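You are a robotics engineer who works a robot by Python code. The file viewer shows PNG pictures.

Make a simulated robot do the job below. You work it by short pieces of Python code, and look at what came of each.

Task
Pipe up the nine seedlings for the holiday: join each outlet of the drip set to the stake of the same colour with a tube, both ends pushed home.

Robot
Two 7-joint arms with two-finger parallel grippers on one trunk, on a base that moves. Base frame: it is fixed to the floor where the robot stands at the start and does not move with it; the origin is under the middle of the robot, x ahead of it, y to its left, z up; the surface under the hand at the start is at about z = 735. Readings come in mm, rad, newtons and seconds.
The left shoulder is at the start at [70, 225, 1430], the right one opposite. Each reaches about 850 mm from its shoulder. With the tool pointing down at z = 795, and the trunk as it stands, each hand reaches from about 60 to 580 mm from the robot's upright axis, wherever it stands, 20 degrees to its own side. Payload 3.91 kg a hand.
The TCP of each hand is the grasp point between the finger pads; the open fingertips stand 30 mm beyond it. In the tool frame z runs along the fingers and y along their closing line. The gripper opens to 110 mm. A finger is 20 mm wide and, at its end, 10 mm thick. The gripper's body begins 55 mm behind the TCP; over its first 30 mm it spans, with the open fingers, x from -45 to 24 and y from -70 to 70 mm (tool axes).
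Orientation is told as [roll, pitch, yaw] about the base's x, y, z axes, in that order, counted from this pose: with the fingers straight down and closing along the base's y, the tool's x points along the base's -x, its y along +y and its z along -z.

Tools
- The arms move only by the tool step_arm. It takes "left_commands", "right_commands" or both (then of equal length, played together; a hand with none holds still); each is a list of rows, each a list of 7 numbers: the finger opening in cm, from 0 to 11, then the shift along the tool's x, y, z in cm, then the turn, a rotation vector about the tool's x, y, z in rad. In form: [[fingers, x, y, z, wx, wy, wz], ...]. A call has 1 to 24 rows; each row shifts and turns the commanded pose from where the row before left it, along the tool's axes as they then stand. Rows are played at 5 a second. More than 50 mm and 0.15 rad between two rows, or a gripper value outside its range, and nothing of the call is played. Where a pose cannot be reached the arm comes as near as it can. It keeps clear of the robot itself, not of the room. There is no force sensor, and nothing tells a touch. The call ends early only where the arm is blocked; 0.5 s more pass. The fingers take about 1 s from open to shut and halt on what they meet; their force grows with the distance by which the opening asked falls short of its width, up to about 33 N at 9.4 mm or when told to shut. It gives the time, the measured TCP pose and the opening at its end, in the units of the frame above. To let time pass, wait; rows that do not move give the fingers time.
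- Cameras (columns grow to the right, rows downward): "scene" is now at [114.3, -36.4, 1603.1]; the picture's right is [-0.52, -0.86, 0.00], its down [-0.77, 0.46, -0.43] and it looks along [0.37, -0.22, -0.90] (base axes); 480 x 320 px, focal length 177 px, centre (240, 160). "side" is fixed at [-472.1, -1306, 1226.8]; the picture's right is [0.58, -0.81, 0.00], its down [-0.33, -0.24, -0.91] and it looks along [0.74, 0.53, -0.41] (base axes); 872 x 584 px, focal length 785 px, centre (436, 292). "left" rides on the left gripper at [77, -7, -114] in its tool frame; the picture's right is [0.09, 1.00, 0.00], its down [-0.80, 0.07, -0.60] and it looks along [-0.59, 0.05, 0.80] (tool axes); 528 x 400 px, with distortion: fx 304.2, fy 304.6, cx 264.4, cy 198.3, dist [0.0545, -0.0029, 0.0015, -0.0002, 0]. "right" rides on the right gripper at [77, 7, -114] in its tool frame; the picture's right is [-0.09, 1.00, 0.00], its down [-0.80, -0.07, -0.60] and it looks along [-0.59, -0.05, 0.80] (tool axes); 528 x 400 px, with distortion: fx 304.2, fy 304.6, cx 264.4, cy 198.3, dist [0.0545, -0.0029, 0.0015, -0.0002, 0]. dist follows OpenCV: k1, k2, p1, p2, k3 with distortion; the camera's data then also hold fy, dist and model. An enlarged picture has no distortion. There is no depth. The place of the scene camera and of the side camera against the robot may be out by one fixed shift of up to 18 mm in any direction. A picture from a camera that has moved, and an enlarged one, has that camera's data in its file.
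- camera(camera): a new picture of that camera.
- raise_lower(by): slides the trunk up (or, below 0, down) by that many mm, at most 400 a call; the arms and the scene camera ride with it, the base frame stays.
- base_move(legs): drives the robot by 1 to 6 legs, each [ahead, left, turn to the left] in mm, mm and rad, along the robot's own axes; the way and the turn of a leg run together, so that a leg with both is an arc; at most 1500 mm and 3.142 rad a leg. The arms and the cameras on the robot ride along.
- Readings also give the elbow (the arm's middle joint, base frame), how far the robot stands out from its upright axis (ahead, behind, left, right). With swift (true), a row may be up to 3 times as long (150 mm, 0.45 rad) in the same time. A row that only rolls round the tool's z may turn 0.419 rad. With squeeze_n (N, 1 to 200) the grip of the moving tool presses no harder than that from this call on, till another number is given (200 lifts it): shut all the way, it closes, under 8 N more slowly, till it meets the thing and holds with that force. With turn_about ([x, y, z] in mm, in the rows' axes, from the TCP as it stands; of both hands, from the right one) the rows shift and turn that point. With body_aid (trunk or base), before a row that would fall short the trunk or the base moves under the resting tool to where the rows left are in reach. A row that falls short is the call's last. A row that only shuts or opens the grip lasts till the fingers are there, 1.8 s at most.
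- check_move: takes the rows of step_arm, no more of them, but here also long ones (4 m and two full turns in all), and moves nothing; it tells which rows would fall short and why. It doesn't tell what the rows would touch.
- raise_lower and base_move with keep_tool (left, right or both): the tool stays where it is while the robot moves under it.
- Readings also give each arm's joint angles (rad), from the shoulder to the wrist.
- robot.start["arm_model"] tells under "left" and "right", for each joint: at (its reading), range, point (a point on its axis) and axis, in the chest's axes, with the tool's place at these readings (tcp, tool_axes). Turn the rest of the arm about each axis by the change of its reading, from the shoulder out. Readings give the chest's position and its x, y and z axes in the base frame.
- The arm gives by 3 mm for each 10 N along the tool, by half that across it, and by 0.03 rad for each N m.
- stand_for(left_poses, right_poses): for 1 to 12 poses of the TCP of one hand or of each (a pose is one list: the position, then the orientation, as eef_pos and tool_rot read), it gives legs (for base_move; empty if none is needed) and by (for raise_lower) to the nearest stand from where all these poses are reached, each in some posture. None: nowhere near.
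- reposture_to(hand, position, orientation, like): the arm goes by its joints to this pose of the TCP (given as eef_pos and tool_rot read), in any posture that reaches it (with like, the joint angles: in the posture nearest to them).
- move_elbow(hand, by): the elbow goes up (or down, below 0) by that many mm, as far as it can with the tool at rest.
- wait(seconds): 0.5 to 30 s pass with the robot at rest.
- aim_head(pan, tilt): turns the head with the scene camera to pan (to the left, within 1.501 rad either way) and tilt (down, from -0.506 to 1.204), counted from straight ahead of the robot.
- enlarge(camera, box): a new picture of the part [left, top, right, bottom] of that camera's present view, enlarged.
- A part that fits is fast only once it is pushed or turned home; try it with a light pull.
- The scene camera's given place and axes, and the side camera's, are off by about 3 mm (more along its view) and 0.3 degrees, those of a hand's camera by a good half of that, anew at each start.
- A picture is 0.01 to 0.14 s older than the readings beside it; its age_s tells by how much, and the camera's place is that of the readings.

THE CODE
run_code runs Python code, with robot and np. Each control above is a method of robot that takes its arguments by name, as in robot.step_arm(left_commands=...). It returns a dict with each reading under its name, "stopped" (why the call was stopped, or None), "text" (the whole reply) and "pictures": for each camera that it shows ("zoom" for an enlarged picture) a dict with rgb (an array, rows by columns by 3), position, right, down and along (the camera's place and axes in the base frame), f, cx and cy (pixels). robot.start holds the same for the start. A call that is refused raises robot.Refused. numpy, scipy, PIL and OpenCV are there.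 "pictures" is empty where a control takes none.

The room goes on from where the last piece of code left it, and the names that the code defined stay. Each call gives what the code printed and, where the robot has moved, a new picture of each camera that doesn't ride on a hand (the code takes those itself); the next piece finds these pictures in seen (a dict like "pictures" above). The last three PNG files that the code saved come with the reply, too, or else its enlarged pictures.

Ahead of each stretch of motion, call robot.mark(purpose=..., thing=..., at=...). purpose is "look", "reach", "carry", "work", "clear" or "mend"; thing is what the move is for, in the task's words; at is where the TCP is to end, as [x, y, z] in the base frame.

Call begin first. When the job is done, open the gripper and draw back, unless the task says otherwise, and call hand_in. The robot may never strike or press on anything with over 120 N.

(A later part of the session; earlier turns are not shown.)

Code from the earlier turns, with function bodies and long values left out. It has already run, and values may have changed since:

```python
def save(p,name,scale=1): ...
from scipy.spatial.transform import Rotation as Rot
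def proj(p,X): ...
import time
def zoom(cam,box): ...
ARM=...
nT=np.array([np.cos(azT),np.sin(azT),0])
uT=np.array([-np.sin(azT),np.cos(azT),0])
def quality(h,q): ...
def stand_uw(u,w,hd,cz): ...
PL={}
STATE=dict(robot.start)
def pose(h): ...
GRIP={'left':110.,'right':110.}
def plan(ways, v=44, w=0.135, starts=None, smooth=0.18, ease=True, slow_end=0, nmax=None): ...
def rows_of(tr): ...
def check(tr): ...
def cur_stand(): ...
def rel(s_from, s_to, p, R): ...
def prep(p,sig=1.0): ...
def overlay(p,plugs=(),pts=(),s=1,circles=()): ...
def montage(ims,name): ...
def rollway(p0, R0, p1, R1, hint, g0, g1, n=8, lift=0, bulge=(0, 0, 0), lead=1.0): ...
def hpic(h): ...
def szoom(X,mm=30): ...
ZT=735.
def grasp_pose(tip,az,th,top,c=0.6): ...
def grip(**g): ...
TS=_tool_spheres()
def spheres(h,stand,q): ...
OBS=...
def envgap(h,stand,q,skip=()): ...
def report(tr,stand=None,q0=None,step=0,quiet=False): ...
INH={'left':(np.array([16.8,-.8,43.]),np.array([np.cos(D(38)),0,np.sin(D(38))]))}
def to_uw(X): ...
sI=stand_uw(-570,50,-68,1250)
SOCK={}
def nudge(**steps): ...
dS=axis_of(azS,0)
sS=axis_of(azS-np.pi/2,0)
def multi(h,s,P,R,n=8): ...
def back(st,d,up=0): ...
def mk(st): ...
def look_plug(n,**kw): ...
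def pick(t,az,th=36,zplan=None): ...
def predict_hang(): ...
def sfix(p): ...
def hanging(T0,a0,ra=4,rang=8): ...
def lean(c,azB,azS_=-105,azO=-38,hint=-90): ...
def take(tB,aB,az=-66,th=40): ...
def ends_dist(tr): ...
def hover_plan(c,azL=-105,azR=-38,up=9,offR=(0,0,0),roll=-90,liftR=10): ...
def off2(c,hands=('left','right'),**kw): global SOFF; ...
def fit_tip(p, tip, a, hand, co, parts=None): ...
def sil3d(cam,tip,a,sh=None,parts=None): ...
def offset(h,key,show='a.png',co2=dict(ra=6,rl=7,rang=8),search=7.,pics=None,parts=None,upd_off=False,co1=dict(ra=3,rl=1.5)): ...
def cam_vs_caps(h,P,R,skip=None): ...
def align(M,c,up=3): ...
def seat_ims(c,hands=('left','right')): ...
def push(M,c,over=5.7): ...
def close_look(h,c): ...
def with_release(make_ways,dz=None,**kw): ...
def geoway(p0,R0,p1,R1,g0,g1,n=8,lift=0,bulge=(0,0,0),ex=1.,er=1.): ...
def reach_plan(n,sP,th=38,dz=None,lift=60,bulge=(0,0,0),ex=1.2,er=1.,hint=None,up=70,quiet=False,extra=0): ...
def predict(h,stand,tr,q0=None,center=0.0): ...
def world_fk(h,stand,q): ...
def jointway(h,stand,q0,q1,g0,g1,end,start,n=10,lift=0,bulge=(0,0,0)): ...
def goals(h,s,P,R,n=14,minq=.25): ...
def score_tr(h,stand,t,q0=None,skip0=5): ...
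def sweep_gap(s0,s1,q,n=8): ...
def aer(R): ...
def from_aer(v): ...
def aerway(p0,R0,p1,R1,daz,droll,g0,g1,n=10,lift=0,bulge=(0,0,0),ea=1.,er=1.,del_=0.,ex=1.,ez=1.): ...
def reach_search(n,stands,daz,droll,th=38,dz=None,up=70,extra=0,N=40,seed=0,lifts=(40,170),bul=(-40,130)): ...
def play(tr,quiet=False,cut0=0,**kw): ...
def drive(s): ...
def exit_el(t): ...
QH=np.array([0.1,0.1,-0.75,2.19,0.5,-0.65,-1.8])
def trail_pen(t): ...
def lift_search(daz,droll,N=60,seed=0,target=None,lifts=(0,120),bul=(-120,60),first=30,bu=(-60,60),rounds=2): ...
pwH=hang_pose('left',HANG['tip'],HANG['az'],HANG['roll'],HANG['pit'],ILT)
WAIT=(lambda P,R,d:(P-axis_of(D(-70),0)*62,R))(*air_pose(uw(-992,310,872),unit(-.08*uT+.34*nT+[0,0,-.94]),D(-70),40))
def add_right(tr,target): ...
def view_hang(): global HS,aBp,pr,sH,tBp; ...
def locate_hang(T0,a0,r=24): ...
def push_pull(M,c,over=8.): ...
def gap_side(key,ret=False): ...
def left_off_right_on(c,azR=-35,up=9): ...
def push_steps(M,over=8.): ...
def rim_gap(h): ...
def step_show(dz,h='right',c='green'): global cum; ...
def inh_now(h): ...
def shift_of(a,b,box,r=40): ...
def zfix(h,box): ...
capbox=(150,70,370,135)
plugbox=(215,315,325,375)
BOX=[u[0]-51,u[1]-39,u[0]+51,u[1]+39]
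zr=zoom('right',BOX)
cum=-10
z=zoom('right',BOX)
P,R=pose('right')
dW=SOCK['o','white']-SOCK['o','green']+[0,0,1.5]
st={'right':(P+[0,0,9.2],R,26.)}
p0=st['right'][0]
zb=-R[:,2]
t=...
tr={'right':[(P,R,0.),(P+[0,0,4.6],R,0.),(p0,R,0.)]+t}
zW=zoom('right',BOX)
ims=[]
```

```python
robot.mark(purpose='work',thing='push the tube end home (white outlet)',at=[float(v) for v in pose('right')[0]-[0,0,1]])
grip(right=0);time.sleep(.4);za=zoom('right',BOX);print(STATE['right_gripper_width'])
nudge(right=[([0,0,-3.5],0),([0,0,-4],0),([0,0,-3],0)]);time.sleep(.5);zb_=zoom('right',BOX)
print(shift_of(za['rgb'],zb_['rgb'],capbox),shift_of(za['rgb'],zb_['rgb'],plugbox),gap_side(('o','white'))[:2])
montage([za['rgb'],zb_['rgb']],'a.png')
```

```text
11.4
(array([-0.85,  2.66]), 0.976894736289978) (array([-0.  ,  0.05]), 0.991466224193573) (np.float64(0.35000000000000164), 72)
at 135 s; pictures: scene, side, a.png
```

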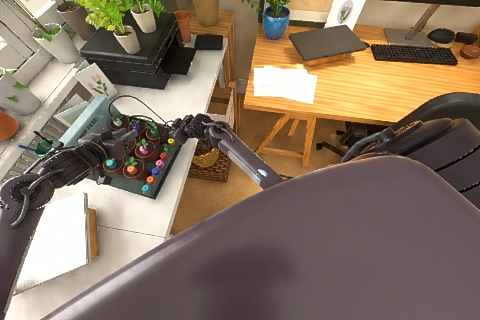

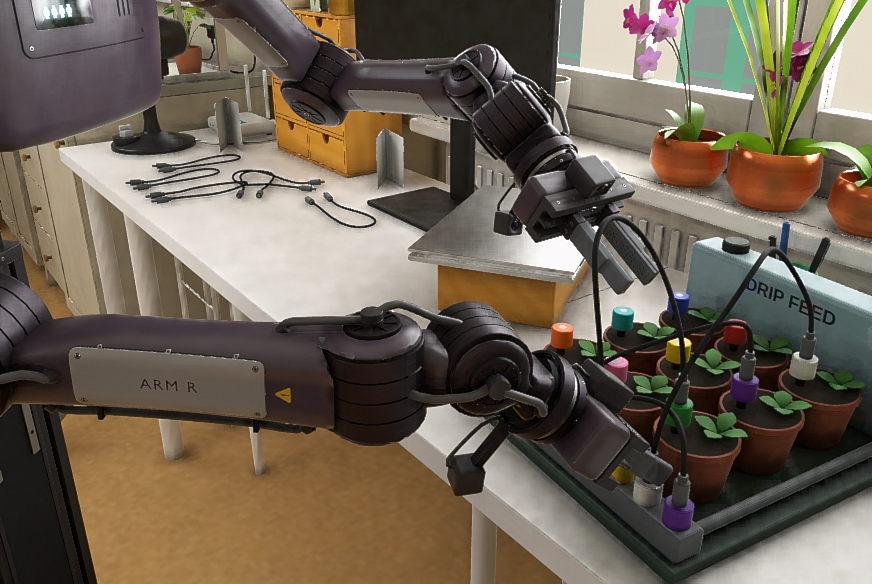

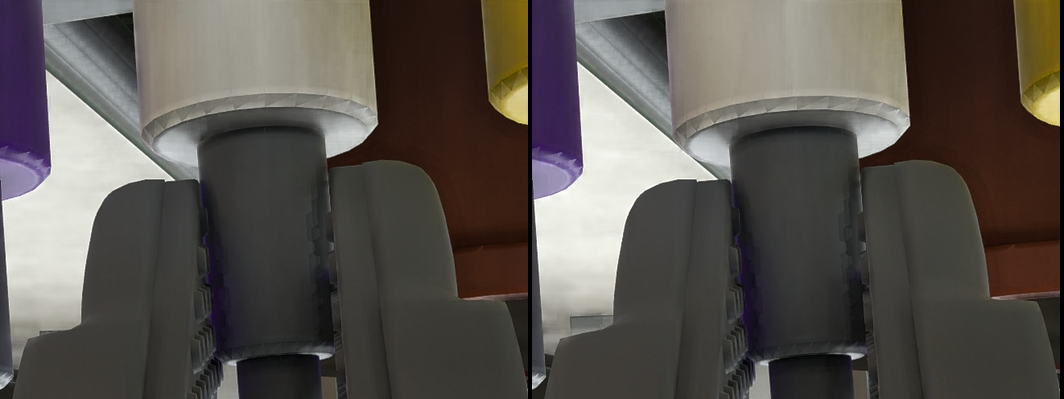

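```python
nudge(right=[([0,0,-3],0)]);time.sleep(.5);zc=zoom('right',BOX)
print(shift_of(za['rgb'],zc['rgb'],capbox),shift_of(za['rgb'],zc['rgb'],plugbox),gap_side(('o','white'))[:2],pose('right')[0])
z=close_look('right','white');montage([z,gap_side(('o','white'))[2]],'a.png')
```

```text
(array([-0.74,  3.78]), 0.97323077917099) (array([-0.01,  0.07]), 0.9865564703941345) (np.float64(0.25000000000000155), 72) [   71.6 -1132.5   825.1]
at 135 s; pictures: scene, side, a.png
```

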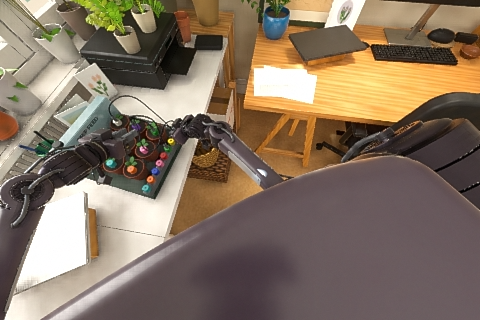

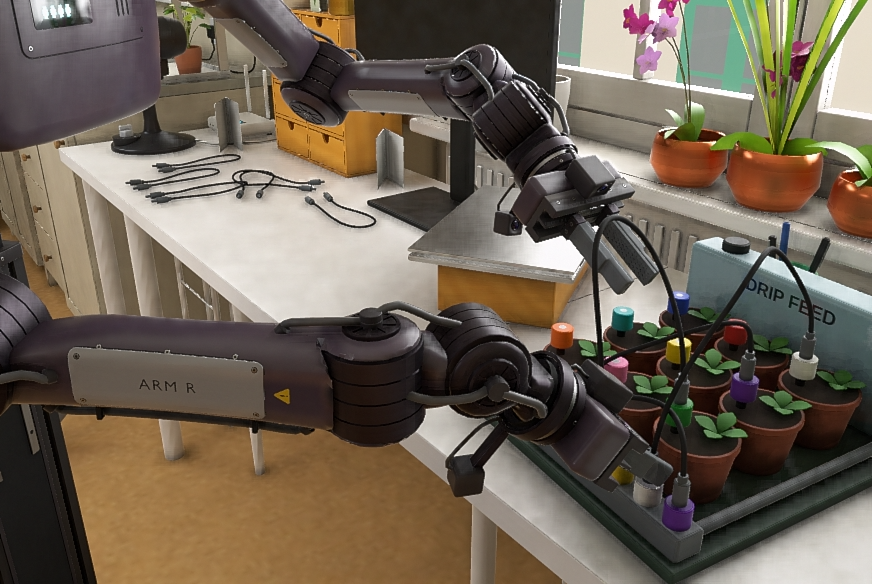

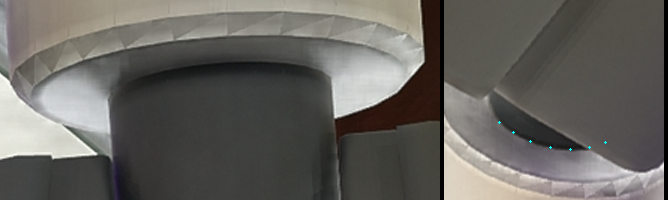

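```python
s=szoom(np.array([580,0,ZT]),150);save(s,'a.png')
print({k:(np.round(v[0],1),round(float(np.degrees(v[1])),1),to_uw(v[0]).round()) for k,v in PL.items()})
print(uT,nT,to_uw(np.array([0,0,0.])),sI,WAIT[0],to_uw(WAIT[0]),np.degrees(aer(WAIT[1])),QH,to_uw(pwH[0]),np.degrees(aer(pwH[1])))
print({k:(to_uw(v[0]).round(),v[2].round()) for k,v in OBS.items()})
print(np.degrees(aer(pose('left')[1])),STATE['left_joint angles'],GRIP)
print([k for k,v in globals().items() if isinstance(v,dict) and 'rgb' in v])
```

```text
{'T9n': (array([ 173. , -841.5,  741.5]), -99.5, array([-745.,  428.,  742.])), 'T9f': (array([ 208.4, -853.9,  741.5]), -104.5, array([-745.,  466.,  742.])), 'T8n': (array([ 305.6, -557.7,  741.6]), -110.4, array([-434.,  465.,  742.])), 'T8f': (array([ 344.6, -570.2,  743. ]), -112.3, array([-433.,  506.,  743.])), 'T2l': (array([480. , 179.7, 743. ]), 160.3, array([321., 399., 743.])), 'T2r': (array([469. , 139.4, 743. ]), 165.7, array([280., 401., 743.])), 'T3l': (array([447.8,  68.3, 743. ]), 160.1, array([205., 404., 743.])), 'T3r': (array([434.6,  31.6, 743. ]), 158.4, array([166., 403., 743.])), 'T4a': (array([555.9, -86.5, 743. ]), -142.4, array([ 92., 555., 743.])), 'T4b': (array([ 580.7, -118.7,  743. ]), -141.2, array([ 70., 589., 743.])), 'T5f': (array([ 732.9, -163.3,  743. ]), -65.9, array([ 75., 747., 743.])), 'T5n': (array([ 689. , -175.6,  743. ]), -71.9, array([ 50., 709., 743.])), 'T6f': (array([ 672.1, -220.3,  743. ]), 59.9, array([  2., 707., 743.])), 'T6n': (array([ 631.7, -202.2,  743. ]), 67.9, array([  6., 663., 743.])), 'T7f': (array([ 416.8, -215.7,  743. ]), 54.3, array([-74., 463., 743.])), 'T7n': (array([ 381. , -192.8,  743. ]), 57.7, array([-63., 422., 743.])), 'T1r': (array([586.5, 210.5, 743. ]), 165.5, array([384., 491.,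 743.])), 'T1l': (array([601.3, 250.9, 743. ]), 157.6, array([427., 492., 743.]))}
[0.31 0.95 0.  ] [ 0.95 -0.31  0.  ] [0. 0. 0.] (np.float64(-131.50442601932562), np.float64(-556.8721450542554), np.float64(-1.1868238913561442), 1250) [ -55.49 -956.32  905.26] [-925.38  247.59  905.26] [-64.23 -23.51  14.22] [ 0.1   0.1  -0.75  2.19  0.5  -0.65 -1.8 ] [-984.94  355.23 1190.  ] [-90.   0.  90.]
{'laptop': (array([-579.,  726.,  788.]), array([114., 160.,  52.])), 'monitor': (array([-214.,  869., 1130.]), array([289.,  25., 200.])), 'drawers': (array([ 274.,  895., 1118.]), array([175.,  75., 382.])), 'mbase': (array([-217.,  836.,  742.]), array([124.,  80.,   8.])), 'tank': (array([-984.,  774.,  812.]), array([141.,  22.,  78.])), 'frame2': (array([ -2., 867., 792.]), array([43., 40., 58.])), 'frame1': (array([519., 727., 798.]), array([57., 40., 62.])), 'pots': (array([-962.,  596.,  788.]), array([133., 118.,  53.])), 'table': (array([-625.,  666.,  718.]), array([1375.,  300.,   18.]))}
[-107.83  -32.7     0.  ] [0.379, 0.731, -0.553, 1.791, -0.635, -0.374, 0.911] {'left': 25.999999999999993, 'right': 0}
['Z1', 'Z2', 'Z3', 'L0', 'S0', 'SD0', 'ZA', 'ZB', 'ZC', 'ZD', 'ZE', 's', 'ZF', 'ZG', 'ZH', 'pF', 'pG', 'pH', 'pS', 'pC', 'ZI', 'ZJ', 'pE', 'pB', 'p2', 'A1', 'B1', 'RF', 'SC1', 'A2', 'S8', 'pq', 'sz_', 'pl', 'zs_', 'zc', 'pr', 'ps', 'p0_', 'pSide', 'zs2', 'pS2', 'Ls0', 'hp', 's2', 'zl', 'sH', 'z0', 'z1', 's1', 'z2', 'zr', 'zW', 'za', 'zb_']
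at 135 s; pictures: a.png
```

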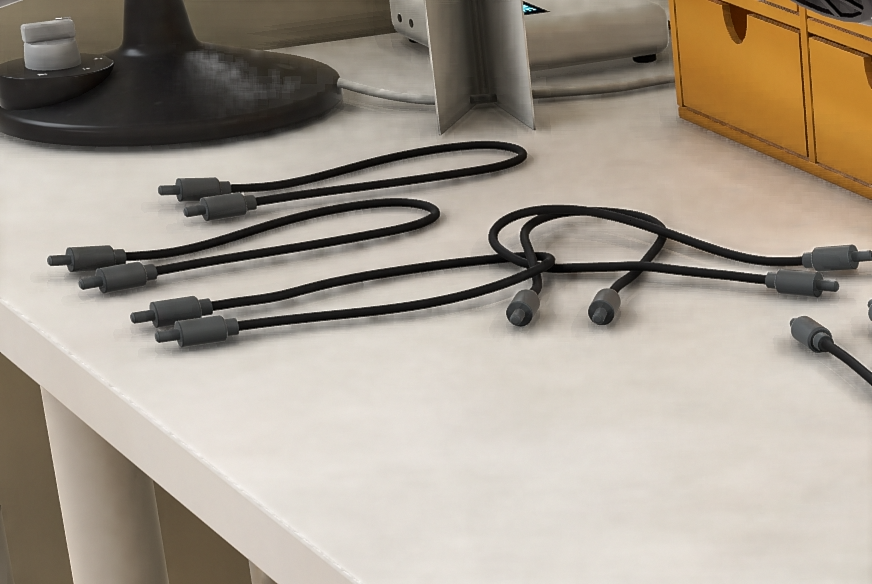

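```python
def rel_start(ease):
    # ease: hand -> mm that the aim goes up to be free of load; other hands are open already
    return {h:((pose(h)[0]+[0,0,ease[h]],pose(h)[1],26.) if h in ease else pose(h)+(GRIP[h],)) for h in('left','right')}
def with_ease(ways,ease,**kw):
    st=rel_start(ease);tr=plan(ways,starts=st,**kw)
    if not ease: return tr
    out={}
    for h,t in tr.items():
        P,R=pose(h)
        out[h]=([(P,R,0.),(P+[0,0,ease[h]*.55],R,0.),(st[h][0],R,0.)] if h in ease else [st[h]]*3)+t
    return out
def reach2(n,stands,daz,droll,ease,th=38,up=70,extra=0,N=40,seed=0,lifts=(40,170),bul=(-40,130),bu=(0,0),backL=(50,35),rounds=2):
    cs=cur_stand();Pg,Rg=grasp_pose(*PL[n][:2],th,0);res=[];g=np.random.default_rng(seed);st=rel_start(ease)
    a=back(st['left'],*backL) if 'left' in ease else st['left'];b=back(st['right'],55,0)
    WR=[b]+rollway(b[0],b[1],*rel(sI,cs,*WAIT),0,26,40,n=10)
    lo=np.array([lifts[0],bul[0],bu[0],-.3,-.35,-20]);hi=np.array([lifts[1],bul[1],bu[1],.5,.35,15])
    for rd in range(rounds):
      res.sort(key=lambda r:-r[0]);top=res[:4]
      for i in range(N):
        sP=stands[i%len(stands)] if not top else top[i%4][3];end=rel(sP[:3]+(cs[3],),cs,Pg+[0,0,up+extra],Rg)
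        x=g.uniform(lo,hi) if not top else np.clip(top[i%4][7]+g.normal(size=6)*(hi-lo)*.13,lo,hi)
        kw=dict(lift=x[0],bulge=nT*x[1]+uT*x[2],ea=np.exp(x[3]),er=np.exp(x[4]),del_=x[5])
        WL=([a] if 'left' in ease else [])+aerway(a[0],a[1],*end,daz,droll,26,30,**kw)
        t=plan({'left':WL},starts=st,w=.147,v=48)['left'];sc,Q,eg=score_tr('left',cs,t);sg=(0,'');q2=0
        if sc>0:
            sg=sweep_gap(cs,sP,{'left':Q[-1,:7]})['left'];Q2=predict('left',sP,[(Pg+[0,0,(up+extra)*f],Rg,28) for f in(1,.66,.33,0)],Q[-1,:7]);q2=quality('left',Q2[-1,:7]) if Q2[:,7].max()<1 else -1
            sc=min(sc,q2,(sg[0]-10)/60,(envgap('left',sP,Q2[-1,:7],('table',))[0]-5)/60)
        res.append((min(sc,.3)-len(t)*.004-np.hypot(sP[0]-cs[0],sP[1]-cs[1])/6000-abs(sP[2]-cs[2])*.1,sc,len(t),sP,WL,Q[-1,:7],eg,x,sg,q2))
    res.sort(key=lambda r:-r[0])
    for r in res[:4]: print('%.2f %.2f rows %d'%r[:3],to_uw(np.array([r[3][0],r[3][1],r[3][3]])).round(),round(np.degrees(r[3][2])),r[5],round(r[6]),r[7],'sweep %.0f %s'%r[8],'%.2f'%r[9])
    r=res[0];tr=with_ease({'left':r[4],'right':WR},ease,w=.147,v=48);q=report(tr);c=check(tr);print(c[:300],sweep_gap(cs,r[3],{h:q[h] for h in('left','right')}));print([to_uw(t[0]).round() for t in tr['left'][::3]]);return tr,r[3],Pg,Rg,c
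Pg,Rg=grasp_pose(*PL['T6f'][:2],38,0);print(np.degrees(aer(Rg)))
cz=cur_stand()[3];print(cur_stand())
stands=[stand_uw(u,w,hd,cz) for u in(-450,-380,-310) for w in(75,) for hd in(-68,-53,-38)]
t0=time.time();tr,sP,Pg,Rg,c_=reach2('T6f',stands,120,180,dict(right=12.6),th=41,N=54);print(time.time()-t0)
```

```text
[ 59.88 -52.   180.  ]
(-126.0, -559.8, -1.185, 1252.5)
0.19 0.30 rows 22 [-450.   75. 1252.] -68 [-0.28  1.76 -0.93  1.44 -0.8  -0.26  0.65] 74 [103.25 121.76   0.    -0.08  -0.23  -0.81] sweep 72 mbase 0.64
0.18 0.33 rows 24 [-450.   75. 1252.] -68 [-0.03  1.74 -1.12  1.43 -0.84 -0.3   0.61] 68 [ 74.55 119.83   0.     0.08  -0.14  13.88] sweep 72 mbase 0.65
0.18 0.30 rows 25 [-450.   75. 1252.] -68 [-0.31  1.77 -0.91  1.44 -0.8  -0.26  0.66] 66 [121.91 130.     0.     0.22   0.24  15.  ] sweep 72 mbase 0.64
0.18 0.34 rows 23 [-380.   75. 1252.] -68 [-0.23  1.69 -0.74  1.5  -1.05 -0.39  0.7 ] 65 [ 91.5  129.36   0.     0.16  -0.07  10.1 ] sweep 70 mbase 0.44
left 24 rows; end q [-0.28  1.76 -0.93  1.44 -0.8  -0.26  0.65] err 0.1 margin 0.30@12 cam 137@10 env 74 monitor@17
right 24 rows; end q [-0.72 -0.06 -0.5   2.2   0.42 -0.27 -0.11] err 0.1 margin 0.32@24 cam 123@7 env 60 pots@0
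  arm gap 76@2 end 303
every row is in reach {'left': (71.50862664731343, 'mbase'), 'right': (205.75995941070906, 'table')}
[array([-940.,  516.,  945.]), array([-940.,  516.,  945.]), array([-873.,  567.,  967.]), array([-767.,  634.,  991.]), array([-642.,  692., 1000.]), array([-506.,  726.,  985.]), array([-370.,  730.,  945.]), array([-243.,  708.,  886.]), array([-158.,  679.,  835.])]
21.36194610595703
at 135 s; pictures: scene, side
```

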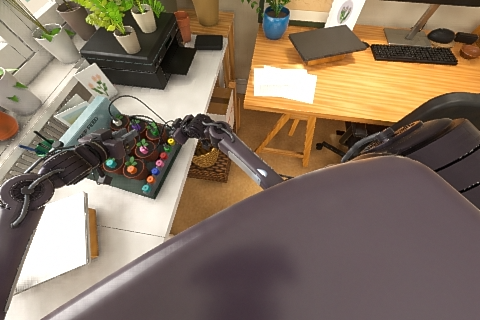

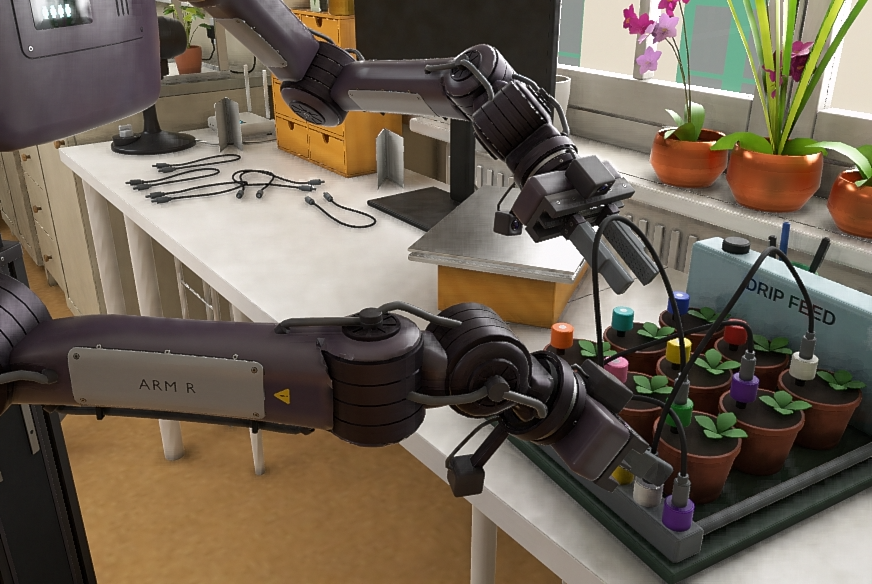

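```python
keep=(tr,sP,Pg,Rg,c_)
for s_ in [cur_stand(),stand_uw(-520,60,-68,cz)]:
    G=goals('left',s_,Pg,Rg,n=10,minq=.1);print([ (q.round(2),round(quality('left',q),2)) for q in G])
```

```text
[(array([ 0.65,  0.78,  2.29,  0.79,  0.53, -0.01,  2.24]), 0.28), (array([-0.67,  0.88,  0.65,  0.79, -0.52, -0.8 , -0.92]), 0.48), (array([ 0.26,  1.4 , -1.72,  0.79, -0.53, -0.01,  0.48]), np.float64(0.54)), (array([ 2.79,  1.77,  2.31,  0.76, -0.63, -0.14,  0.22]), 0.17), (array([-0.46,  0.65,  0.95,  0.86, -0.07, -0.96, -1.68]), np.float64(0.61))]
[(array([0.92, 0.71, 2.36, 1.04, 0.38, 0.04, 2.  ]), 0.2), (array([ 0.28,  1.47, -1.57,  0.98, -0.65, -0.17,  0.46]), np.float64(0.73)), (array([ 0.05,  1.47, -1.3 ,  0.98, -0.66, -0.19,  0.43]), np.float64(0.73)), (array([ 0.72,  0.58,  2.1 ,  1.  ,  0.59, -0.1 ,  2.35]), 0.46), (array([-0.56,  0.62,  0.84,  1.06, -0.2 , -1.07, -1.4 ]), 0.59), (array([-0.23,  1.46, -0.96,  0.97, -0.69, -0.23,  0.37]), np.float64(0.72))]
at 135 s; pictures: none, as the robot has not moved
```

```python
tr,sP,Pg,Rg,c_=reach2('T6f',[cur_stand()],120,180,dict(right=12.6),th=41,N=40,bul=(0,150))
print(robot.check_move(left_commands=rows_of([tr['left'][i] for i in list(range(0,len(tr['left'])-1,2))+[len(tr['left'])-1]]+[(Pg,Rg,28)]))['text'])
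```

```text
0.21 0.43 rows 23 [-571.   56. 1252.] -68 [-0.58  1.68 -0.92  1.08 -0.51 -0.01  0.56] 53 [ 50.92 124.9    0.    -0.11   0.26 -17.95] sweep 83 frame2 0.50
0.21 0.39 rows 23 [-571.   56. 1252.] -68 [-0.42  1.67 -1.05  1.08 -0.53 -0.02  0.52] 44 [ 59.34 145.89   0.     0.36  -0.01 -11.87] sweep 83 frame2 0.51
0.21 0.43 rows 23 [-571.   56. 1252.] -68 [-0.32  1.67 -1.13  1.07 -0.54 -0.03  0.5 ] 43 [ 53.5  150.     0.     0.5    0.   -13.61] sweep 83 frame2 0.52
0.21 0.33 rows 23 [-571.   56. 1252.] -68 [-0.57  1.68 -0.93  1.08 -0.51 -0.01  0.55] 51 [ 72.31 133.99   0.     0.21  -0.09   0.67] sweep 83 frame2 0.50
left 25 rows; end q [-0.58  1.68 -0.92  1.08 -0.51 -0.01  0.56] err 0.1 margin 0.43@11 cam 150@6 env 53 monitor@19
right 25 rows; end q [-0.72 -0.06 -0.5   2.2   0.42 -0.27 -0.11] err 0.1 margin 0.32@25 cam 123@6 env 60 pots@0
  arm gap 76@2 end 303
every row is in reach {'left': (82.92183304211505, 'frame2'), 'right': (214.85762019165713, 'table')}
[array([-940.,  516.,  945.]), array([-940.,  516.,  945.]), array([-843.,  582.,  952.]), array([-720.,  651.,  955.]), array([-589.,  705.,  950.]), array([-453.,  737.,  936.]), array([-314.,  748.,  911.]), array([-178.,  735.,  878.]), array([-55., 704., 840.])]
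every row is in reach
at 135 s; pictures: scene, side
```

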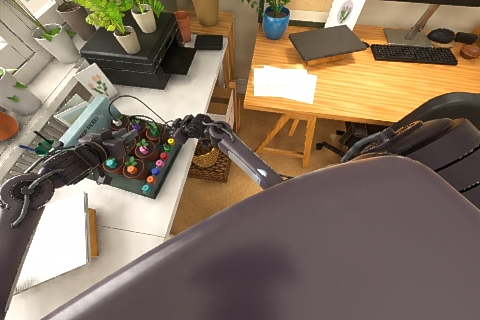

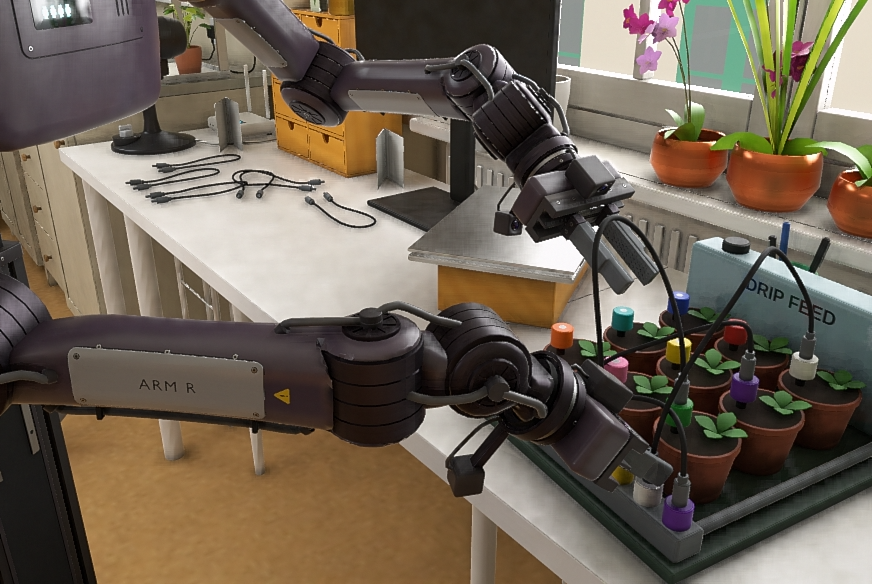

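```python
tr,sP,Pg,Rg,c_=reach2('T6f',[cur_stand()],120,180,dict(right=12.6),th=41,N=40,bul=(40,95),lifts=(50,140))
```

```text
0.21 0.31 rows 23 [-571.   56. 1252.] -68 [-0.57  1.68 -0.93  1.08 -0.51 -0.01  0.55] 62 [ 57.56  85.8    0.    -0.11   0.26 -17.95] sweep 83 frame2 0.50
0.21 0.30 rows 23 [-571.   56. 1252.] -68 [-0.4   1.67 -1.07  1.07 -0.53 -0.02  0.52] 68 [ 63.39  93.49   0.     0.36  -0.01 -11.87] sweep 83 frame2 0.51
0.21 0.32 rows 23 [-571.   56. 1252.] -68 [-0.42  1.67 -1.05  1.08 -0.53 -0.02  0.52] 83 [86.59 90.05  0.    0.36 -0.06  9.04] sweep 83 frame2 0.51
0.21 0.33 rows 23 [-571.   56. 1252.] -68 [-0.3   1.67 -1.15  1.07 -0.54 -0.03  0.5 ] 64 [ 59.34  95.     0.     0.5    0.   -13.61] sweep 83 frame2 0.52
left 25 rows; end q [-0.57  1.68 -0.93  1.08 -0.51 -0.01  0.55] err 0.1 margin 0.31@11 cam 150@6 env 62 laptop@15
right 25 rows; end q [-0.72 -0.06 -0.5   2.2   0.42 -0.27 -0.11] err 0.1 margin 0.32@25 cam 123@6 env 60 pots@0
  arm gap 76@2 end 303
every row is in reach {'left': (82.92515262663406, 'frame2'), 'right': (214.85798732952568, 'table')}
[array([-940.,  516.,  945.]), array([-940.,  516.,  945.]), array([-842.,  568.,  955.]), array([-715.,  625.,  960.]), array([-583.,  670.,  956.]), array([-448.,  700.,  941.]), array([-312.,  715.,  917.]), array([-178.,  715.,  881.]), array([-55., 701., 841.])]
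at 135 s; pictures: scene, side
```

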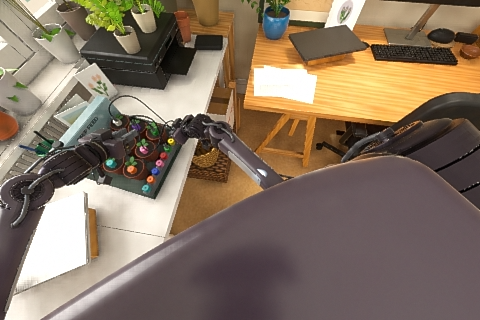

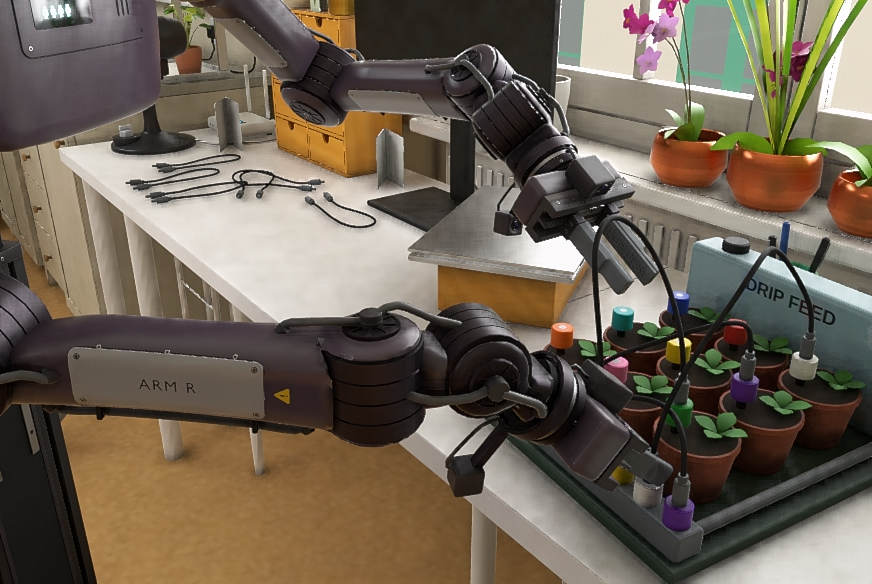

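```python
def play2(tr,cuts):
    n=len(next(iter(tr.values())))-1;cuts=[0]+list(cuts)+[n]
    for a,b in zip(cuts[:-1],cuts[1:]): play({h:t[a:b+1] for h,t in tr.items()},quiet=b<n)
robot.mark(purpose='clear',thing='tube end in the white outlet',at=[float(v) for v in tr['right'][3][0]])
play({'right':tr['right'][:4]},quiet=True)
robot.mark(purpose='reach',thing='tube end on the table',at=[float(v) for v in Pg])
play({h:t[3:] for h,t in tr.items()});time.sleep(.4)
tP,azP,im=look_plug('T6f');ims=[]
for key in [('o','green'),('o','white'),('o','purple'),('s','green')]:
    g,sc,i_=gap_side(key);print(key,round(g,2),sc);ims.append(i_)
montage([im,overlay(hpic('left'))],'a.png');montage(ims,'b.png')
```

```text
left 22 rows; err [ 3.35 -1.65 -1.4 ] w 29.8 q [-0.44  1.67 -1.02  1.05 -0.53 -0.01  0.51]
right 22 rows; err [-1.04 -1.89 -7.26] w 39.6 q [-0.69 -0.05 -0.51  2.18  0.44 -0.3  -0.11]
T6f [ 668.69 -220.91  741.54] moved [-3.39 -0.61 -1.46] az 64.4 el 4.9 (np.float64(0.77), 0.14, 1.0)
('o', 'green') -0.2 32
('o', 'white') 0.25 81
('o', 'purple') -0.15 34
('s', 'green') -0.15 32
at 141 s; pictures: scene, side, a.png, b.png
```

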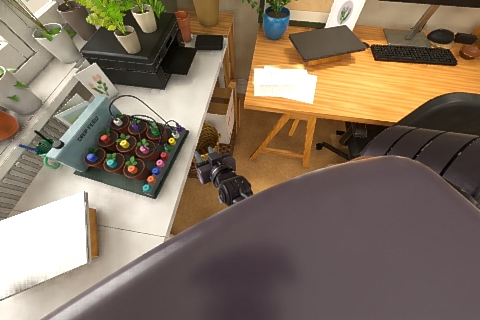

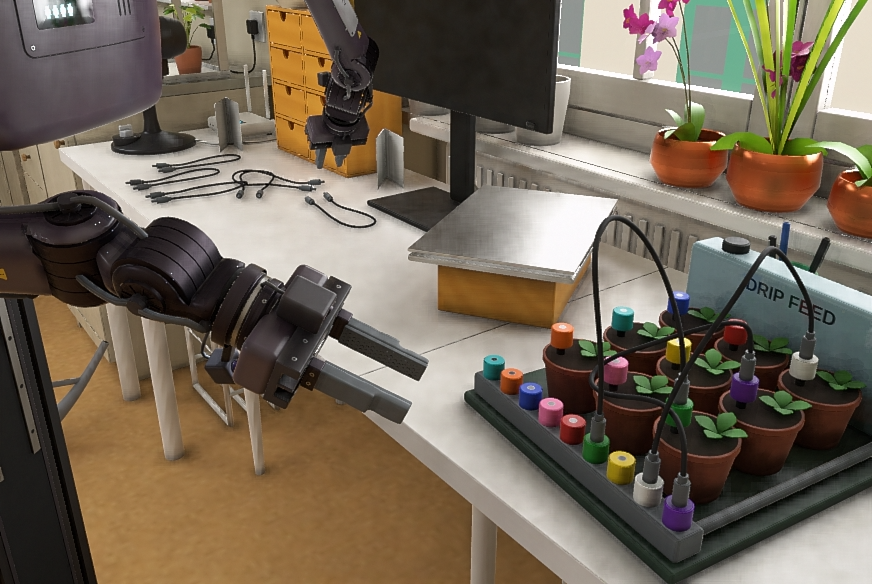

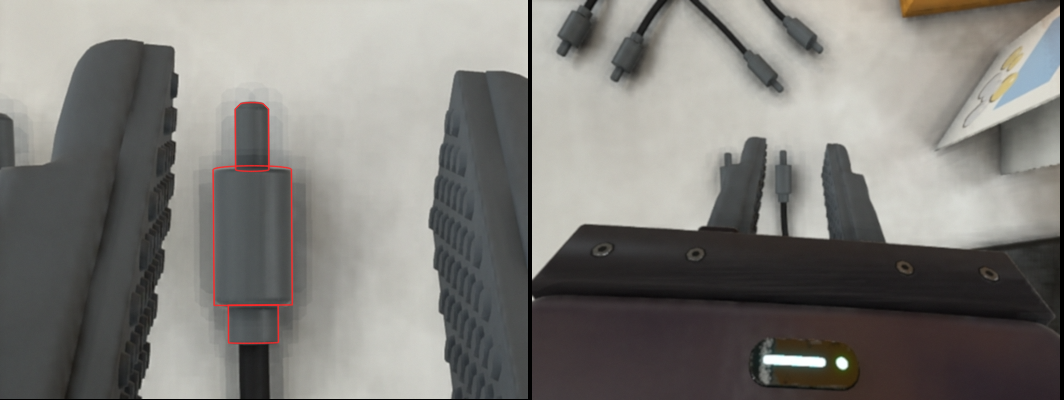

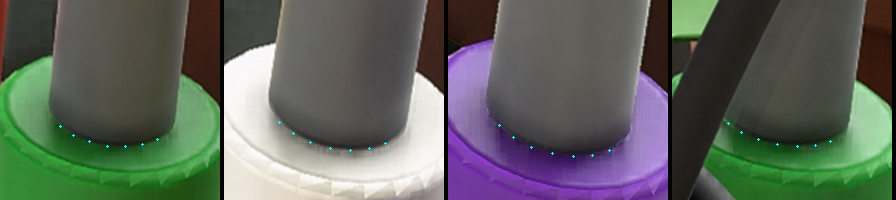

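```python
def top_gauge(key):
    C=SOCK[key];s=szoom(C+[0,0,18],14);v=s['position']-C;az=np.arctan2(v[1],v[0]);I=prep(s)
    ims=overlay(s,[(C-[0,0,10.6],np.array([0,0,-1.]))],s=2);u=(proj(s,C+[0,0,14])[0]*2).astype(int)
    return np.pad(ims,((400,400),(400,400),(0,0)))[u[1]+30:u[1]+770,u[0]+220:u[0]+580]
montage([top_gauge(k) for k in[('o','green'),('o','white'),('o','purple')]],'a.png')
```

```text
at 141 s; pictures: a.png
```

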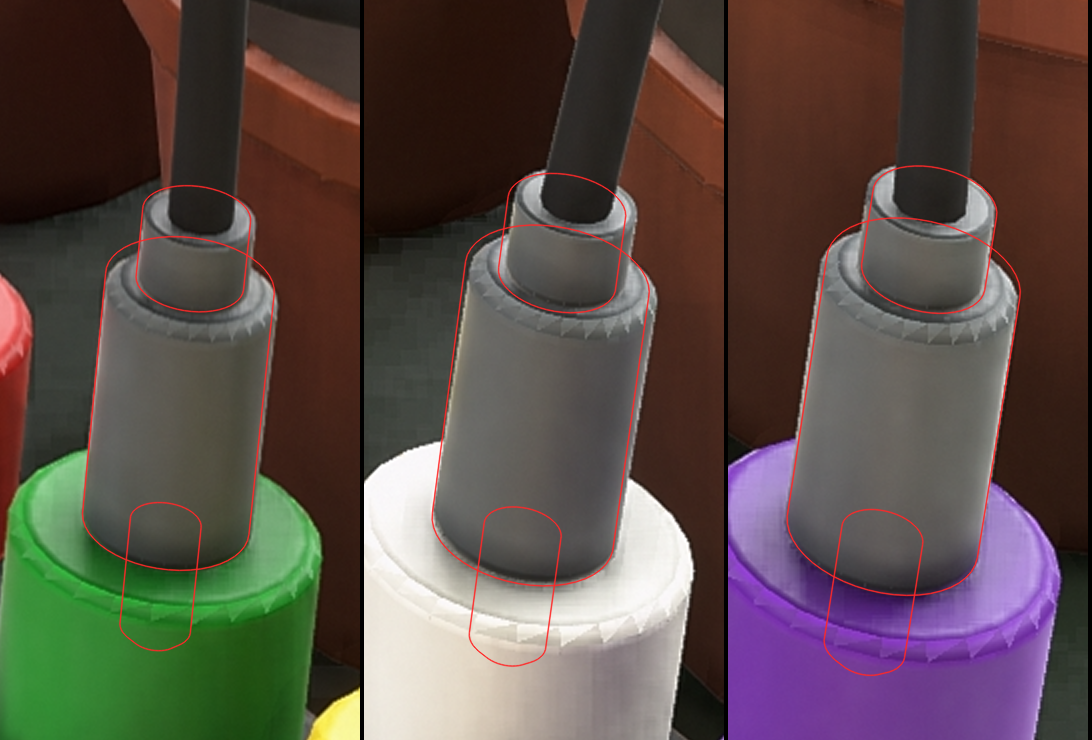

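```python
im=pick(tP,azP,th=41,zplan=Pg[2]+70);montage([im],'a.png');print(STATE['left_gripper_width'])
t0=time.time();tr,c_=lift_search(-115,-90,lifts=(90,220),bul=(-60,170),bu=(-20,140),rounds=3,N=50);print(time.time()-t0)
```

```text
left 7 rows; err [0.41 1.16 1.53] w 11.3 q [-0.22  1.34 -0.89  0.67 -0.71 -0.12  0.22]
in hand [15.63  0.22 44.45] vs [15.23  0.   44.25] (0.93, 0.03, 0.91)
11.3
-1.19 -1.00 rows 32 [-1.12  2.54  1.    2.27  0.15 -1.15  0.33] 0 0 [205.94 163.54  22.5    0.23  -0.34 -12.02  -0.04] trail 0
-1.19 -1.00 rows 32 [-1.12  2.54  1.01  2.27  0.14 -1.15  0.33] 0 0 [174.34 129.1   -7.33   0.28  -0.16 -20.     0.17] trail 0
-1.19 -1.00 rows 32 [-1.12  2.54  1.01  2.27  0.14 -1.15  0.33] 0 0 [174.7  143.3  -20.     0.3   -0.29 -15.25   0.19] trail 0
left 31 rows; end q [-1.12  2.54  1.    2.27  0.15 -1.15  0.33] err 18.9 margin 0.03@17 cam 100@30 env 26 mbase@0
  arm gap 151@29 end 154
every row is in reach [array([-38., 699., 762.]), array([-89., 711., 853.]), array([-176.,  726.,  950.]), array([-269.,  731., 1042.]), array([-372.,  722., 1123.]), array([-483.,  695., 1186.]), array([-598.,  648., 1227.]), array([-711.,  584., 1243.]), array([-817.,  509., 1237.]), array([-916.,  426., 1214.]), array([-979.,  369., 1192.])] [0, 0, 1, 2, 2, 3, 3, 2, 2, 1, 0]
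70.33255672454834
at 144 s; pictures: scene, side, a.png
```

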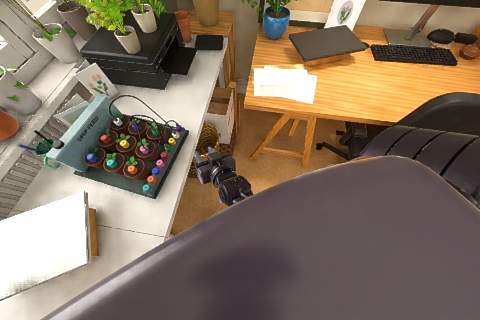

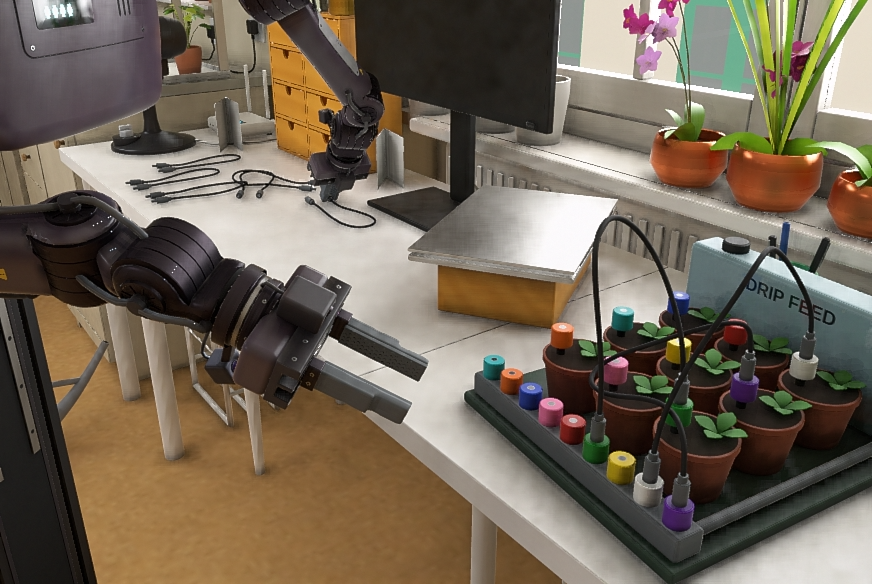

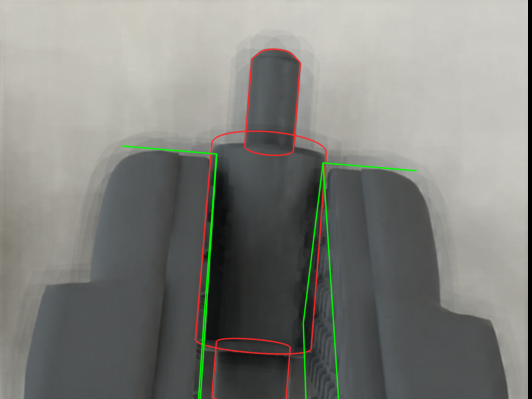

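```python
print(ARM['left']['rg'])
cs=cur_stand();G=goals('left',cs,*pwH,n=30,minq=.15)
for q in G: print(q.round(2),round(quality('left',q),2))
```

```text
[[-1.15  2.97]
 [-0.4   2.57]
 [-2.57  2.57]
 [ 0.03  2.51]
 [-1.47  1.47]
 [-2.01  2.01]
 [-3.    3.  ]]
[ 2.42  0.04 -2.27  2.19 -0.81 -1.18  1.77] 0.3
[ 1.29  0.56 -1.72  2.19  0.92 -1.08 -0.87] 0.33
[ 0.21  0.04 -0.82  2.21  0.57 -0.75 -1.79] 0.3
[ 0.55  0.33 -1.08  2.2   0.77 -0.86 -1.47] 0.32
[ 2.33  0.18 -2.23  2.2  -0.65 -1.22  1.47] 0.31
[ 2.18  0.36 -2.22  2.22 -0.18 -1.26  0.85] 0.29
[ 1.7   0.53 -2.05  2.2   0.77 -1.19 -0.39] 0.32
at 144 s; pictures: none, as the robot has not moved
```

```python
print({k:(v.shape if hasattr(v,'shape') else v) for k,v in ARM['left'].items()},TS.shape)
try:
    import numba;print('numba')
except Exception as e: print(e)
import os;print(os.cpu_count())
```

```text
{'at': (7,), 'rg': (7, 2), 'pt': (7, 3), 'ax': (7, 3), 'tcp': (3,), 'R': (3, 3)} (34, 4)
No module named 'numba'
2
at 144 s; pictures: none, as the robot has not moved
```

```python
def bfk(h,Q):
    A=ARM[h];B=len(Q);R=np.tile(np.eye(3),(B,1,1));t=np.zeros((B,3));pts=np.empty((B,7,3));axs=np.empty((B,7,3))
    for i in range(7):
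        a=A['ax'][i]/np.linalg.norm(A['ax'][i]);K=np.array([[0,-a[2],a[1]],[a[2],0,-a[0]],[-a[1],a[0],0]]);th=(Q[:,i]-A['at'][i])[:,None,None]
        pts[:,i]=R@A['pt'][i]+t;axs[:,i]=R@a;R=R@(np.eye(3)+np.sin(th)*K+(1-np.cos(th))*(K@K));t=pts[:,i]-R@A['pt'][i]
    return R@A['tcp']+t,R@A['R'],pts,axs
def blog(M):
    v=np.stack([M[...,2,1]-M[...,1,2],M[...,0,2]-M[...,2,0],M[...,1,0]-M[...,0,1]],-1)/2;s=np.linalg.norm(v,axis=-1);c=(np.trace(M,axis1=-2,axis2=-1)-1)/2
    return v*(np.arctan2(s,c)/np.maximum(s,1e-9))[...,None]
def bexp(w): return Rot.from_rotvec(w.reshape(-1,3)).as_matrix().reshape(w.shape[:-1]+(3,3))
def btrack(h,P,R,q0,it=3):
    # P,R in the chest's axes: B x N
    B,N=P.shape[:2];A=ARM[h];lo=A['rg'][:,0]+.03;hi=A['rg'][:,1]-.03;q=np.tile(q0,(B,1)) if np.ndim(q0)==1 else q0.copy();Q=np.empty((B,N,7))
    for n in range(N):
        for k in range(it):
            p,Rr,pts,axs=bfk(h,q);e=np.concatenate([(P[:,n]-p)/300,blog(R[:,n]@Rr.transpose(0,2,1))],1)
            Jt=np.concatenate([np.cross(axs,p[:,None]-pts)/300,axs],2);dq=(Jt@np.linalg.solve(Jt.transpose(0,2,1)@Jt+1e-4*np.eye(6),e[:,:,None]))[:,:,0]
            dq*=np.minimum(1,.3/np.maximum(abs(dq).max(1),1e-9))[:,None];q=np.clip(q+dq,lo,hi)
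        Q[:,n]=q
    return Q
def bsegd(p,a,b): d=b-a;t=np.clip(((p-a)*d).sum(-1)/(d*d).sum(-1),0,1);return np.linalg.norm(p-a-t[...,None]*d,axis=-1)
SPR=np.r_[TS[:,3],np.full(6,45.),62,np.full(6,44.),np.full(4,60.)]
def bspheres(F,Bz,c):
    p,R,pts,axs=F;C=[p[:,None]+TS[:,:3]@R.transpose(0,2,1)]
    C.append(np.stack([pts[:,5],pts[:,5]+axs[:,5]*22,pts[:,5]-axs[:,5]*22,pts[:,4],pts[:,4]+axs[:,4]*22,pts[:,4]-axs[:,4]*22],1))
    C.append(pts[:,3,None]+np.linspace(0,1,8)[:-1,None]*(pts[:,4]-pts[:,3])[:,None]);C.append(pts[:,1,None]+np.linspace(0,1,5)[:-1,None]*(pts[:,3]-pts[:,1])[:,None])
    return (np.concatenate(C,1)+[2,0,-2])@Bz.transpose(0,2,1)+c[:,None]
def bgaps(C,obs=None):
    out={};C=C.astype(np.float32)
    for n,(c,A,hs) in (obs or OBS).items():
        d=np.maximum(abs((C-c.astype(np.float32))@A.T.astype(np.float32))-hs.astype(np.float32),0);d=np.sqrt((d*d).sum(-1))-SPR
        out[n]=(d[:,10:] if n in('table','pots') else d).min(1)
    return out
def bstand(S):
    S=np.atleast_2d(np.array(S,float));Bz=bexp(np.c_[np.zeros((len(S),2)),S[:,2]]);return Bz,S[:,[0,1,3]]+Bz@[5,0,0]
def hinge(x): return np.maximum(x,0)
def bcost(h,S,P,R,q0,other=None,want=55,ends=(1,1),mg=.28,obs=None):
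    # P,R in the world: B x N; S: one stand or B stands
    B,N=P.shape[:2];Bz,c=bstand(S);Bz=np.broadcast_to(Bz,(B,3,3));c=np.broadcast_to(c,(B,3))
    Pc=(P-c[:,None])@Bz;Rc=Bz.transpose(0,2,1)[:,None]@R;Q=btrack(h,Pc,Rc,q0);F=bfk(h,Q.reshape(-1,7));A=ARM[h];r=lambda x:x.reshape(B,N)
    ep=r(np.linalg.norm(F[0]-Pc.reshape(-1,3),axis=1));er=r(np.linalg.norm(blog(F[1]@Rc.reshape(-1,3,3).transpose(0,2,1)),axis=1))
    m=np.minimum(Q-A['rg'][:,0],A['rg'][:,1]-Q).min(2);cam=r(bsegd(F[0]+F[1]@np.array([85,0,-122.]),F[2][:,3],F[2][:,4]));el=r(np.hypot(F[2][:,3,0],F[2][:,3,1]))
    C=bspheres(F,np.repeat(Bz,N,0),np.repeat(c,N,0));G=bgaps(C,obs);t=np.linspace(0,1,N);cost=np.zeros(B);gm=np.full((B,N),1e9)
    for n,g in G.items():
        g=r(g);w=np.minimum(want,np.minimum(g[:,:1]+t*150-3 if ends[0] else 1e9,g[:,-1:]+(1-t)*150-3 if ends[1] else 1e9));cost+=(hinge(w-g)/12).max(1)**2;gm=np.minimum(gm,g)
    ag=np.full((B,N),999.)
    if other is not None:
        Co,ro=other;ag=r((np.linalg.norm(C[:,::2,None]-Co[None,None,::2],axis=3)-SPR[::2,None]-ro[None,::2]).min((1,2)));cost+=(hinge(np.minimum(60,ag[:,:1]+t*150)-ag)/12).max(1)**2
    dP=np.linalg.norm(np.diff(P,axis=1),axis=2)/46;dR=np.linalg.norm(blog(R[:,1:]@R[:,:-1].transpose(0,1,3,2)),axis=2)/.143;dQ=abs(np.diff(Q,axis=1)).max(2)/.2
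    rows=np.maximum(np.maximum(dP,dR),dQ).sum(1)
    cost+=rows*.25+(dP.sum(1)+dR.sum(1)+dQ.sum(1))*.06+np.minimum(ep.max(1)/3+er.max(1)/.01,200)*(ep.max(1)+er.max(1)*300>1.5)+(hinge(np.minimum(mg,m[:,:1]+t)-m)/.07).max(1)**2+(hinge(np.minimum(80,cam[:,:1]+t*50)-cam)/4).max(1)**2+(hinge(np.minimum(235,el[:,:1]+t*50)-el)/15).max(1)**2+(hinge(np.minimum(.6,Q[:,:1,3]+t)-Q[:,:,3])/.12).max(1)**2
    return cost,dict(Q=Q,rows=rows,ep=ep.max(1),m=m.min(1),cam=cam.min(1),gap=gm,ag=ag.min(1),C=C.reshape(B,N,-1,3))
def cem(f,x0,sig,gens=40,B=140,seed=0,quiet=True):
    g=np.random.default_rng(seed);n=len(x0);mu=np.zeros(n);Cv=np.eye(n);best=(1e18,None);k=B//5;w=np.log(k+.5)-np.log(np.arange(1,k+1));w/=w.sum()
    for i in range(gens):
        Z=mu+g.normal(size=(B,n))@np.linalg.cholesky(Cv+1e-9*np.eye(n)).T;Z[0]=mu
        if best[1] is not None: Z[1]=best[1]
        c=f(x0+Z*sig);o=np.argsort(c)[:k]
        if c[o[0]]<best[0]: best=(float(c[o[0]]),Z[o[0]].copy())
        Dv=Z[o]-mu;Cv=.65*Cv+.35*(Dv.T*w)@Dv;mu=w@Z[o]
    return best[0],x0+best[1]*sig
NS=22;TT=np.linspace(0,1,NS+1);SB=np.sin(np.pi*np.arange(1,4)[:,None]*TT)
def bend(P0,R0,X):
    return P0+np.einsum('bki,kn->bni',X[:,:9].reshape(-1,3,3),SB),bexp(np.einsum('bki,kn->bni',X[:,9:15].reshape(-1,2,3),SB[:2]))@R0
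SIG=np.r_[[70]*3,[35]*3,[15]*3,[.35]*3,[.15]*3]
def dense_of(start,W): return np.array([start[0]]+[w[0] for w in W]),np.array([start[1]]+[w[1] for w in W])
HANGOBS=dict(laptop=OBS['laptop'],pots=(OBS['pots'][0]+[0,0,60],OBS['pots'][1],OBS['pots'][2]+[0,15,60]),drawers=OBS['drawers'],monitor=(OBS['monitor'][0]-[0,0,200],OBS['monitor'][1],OBS['monitor'][2]+[0,0,200]),frame2=OBS['frame2'],frame1=OBS['frame1'],mbase=OBS['mbase'])
def btrail(P,R,obs=None):
    ex=-(R@INH['left'][1]);Bp=P+R@INH['left'][0]+ex*[75,75,0]-[0,0,325];Bp[...,2]=np.maximum(Bp[...,2],ZT);pen=np.zeros(P.shape[:2]);t=np.linspace(0,1,P.shape[1])
    for n,(c,A,hs) in (obs or HANGOBS).items():
        d=(abs((Bp-c)@A.T)-hs)[...,:2].max(-1);p=np.minimum(50-d,c[2]+hs[2]+25-Bp[...,2]);pen=np.maximum(pen,hinge(p-hinge(p[:,:1]-t*200)))
    el=np.degrees(np.arcsin(ex[...,2]))
    return (pen.max(1)/20)**2+(hinge(el.max(1)-40)/12)**2,pen.max(1),el.max(1)
def lift_opt(bases,first=30,gens=35,target=None,qgoal=QH,qw=.5,seed=0,extra=None):
    cs=cur_stand();P,R=pose('left');end=rel(sI[:3]+(cs[3],),cs,*(target or pwH));p0=P+[0,0,first];q0=predict('left',cs,[(p0,R,0)])[0,:7];oth=spheres('right',cs,np.array(STATE['right_joint angles']));res=[]
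    for b in bases:
        W=aerway(p0,R,*end,*b,0,0,n=NS,lift=100) if len(b)==2 else jointway('left',cs,q0,np.array(b),0,0,end,(p0,R),n=NS)
        P0,R0_=dense_of((p0,R),W)
        def f(X,full=False):
            Pp,Rr=bend(P0,R0_,X);c,I=bcost('left',cs,Pp,Rr,q0,oth,ends=(1,0));tp=btrail(Pp,Rr);c=c+tp[0]+(hinge(abs(I['Q'][:,-1]-qgoal).max(1)-qw)/.3)**2+(hinge(p0[2]+TT*150-Pp[:,:,2]).max(1)/10)**2
            if extra: c=c+extra(Pp,Rr,I)
            return (Pp[0],Rr[0],I,tp) if full else c
        c,x=cem(f,np.zeros(15),SIG,gens,seed=seed);Pp,Rr,I,tp=f(x[None],True);res.append((c,Pp,Rr))
        print('cost %.1f rows %.1f err %.1f marg %.2f cam %.0f gap %.0f arm %.0f trail %.0f exit %.0f'%(c,I['rows'][0],I['ep'][0],I['m'][0],I['cam'][0],I['gap'][0,4:].min(),I['ag'][0],tp[1][0],tp[2][0]),I['Q'][0,-1])
    c,Pp,Rr=min(res,key=lambda r:r[0]);tr=plan({'left':[(p,r_,0) for p,r_ in zip(Pp,Rr)]},v=46,w=.143,slow_end=2,smooth=.5);report(tr);c=check(tr)
    print(c[:200],[to_uw(x[0]).round() for x in tr['left'][::3]],exit_el(tr['left'][::3]));return tr,c
t0=time.time();tr,c_=lift_opt([(-115,-90),QH]);print(time.time()-t0)
```

```text
cost 10.1 rows 26.0 err 0.2 marg 0.27 cam 151 gap 55 arm 75 trail 0 exit 40 [ 0.55  0.35 -1.06  2.2   0.73 -0.86 -1.44]
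cost 10.1 rows 25.8 err 0.0 marg 0.28 cam 152 gap 55 arm 72 trail 0 exit 40 [ 0.52  0.33 -1.03  2.2   0.71 -0.85 -1.46]
left 28 rows; end q [ 0.52  0.33 -1.03  2.2   0.72 -0.85 -1.46] err 0.1 margin 0.27@21 cam 152@28 env 26 mbase@0
  arm gap 72@23 end 105
every row is in reach [array([-38., 699., 762.]), array([-124.,  666.,  805.]), array([-247.,  611.,  828.]), array([-365.,  544.,  847.]), array([-482.,  476.,  861.]), array([-610.,  436.,  883.]), array([-737.,  433.,  933.]), array([-849.,  430., 1011.]), array([-938.,  401., 1110.]), array([-981.,  366., 1182.])] [0, 14, 31, 40, 36, 24, 12, 5, 0, 0]
37.96235752105713
at 144 s; pictures: scene, side
```

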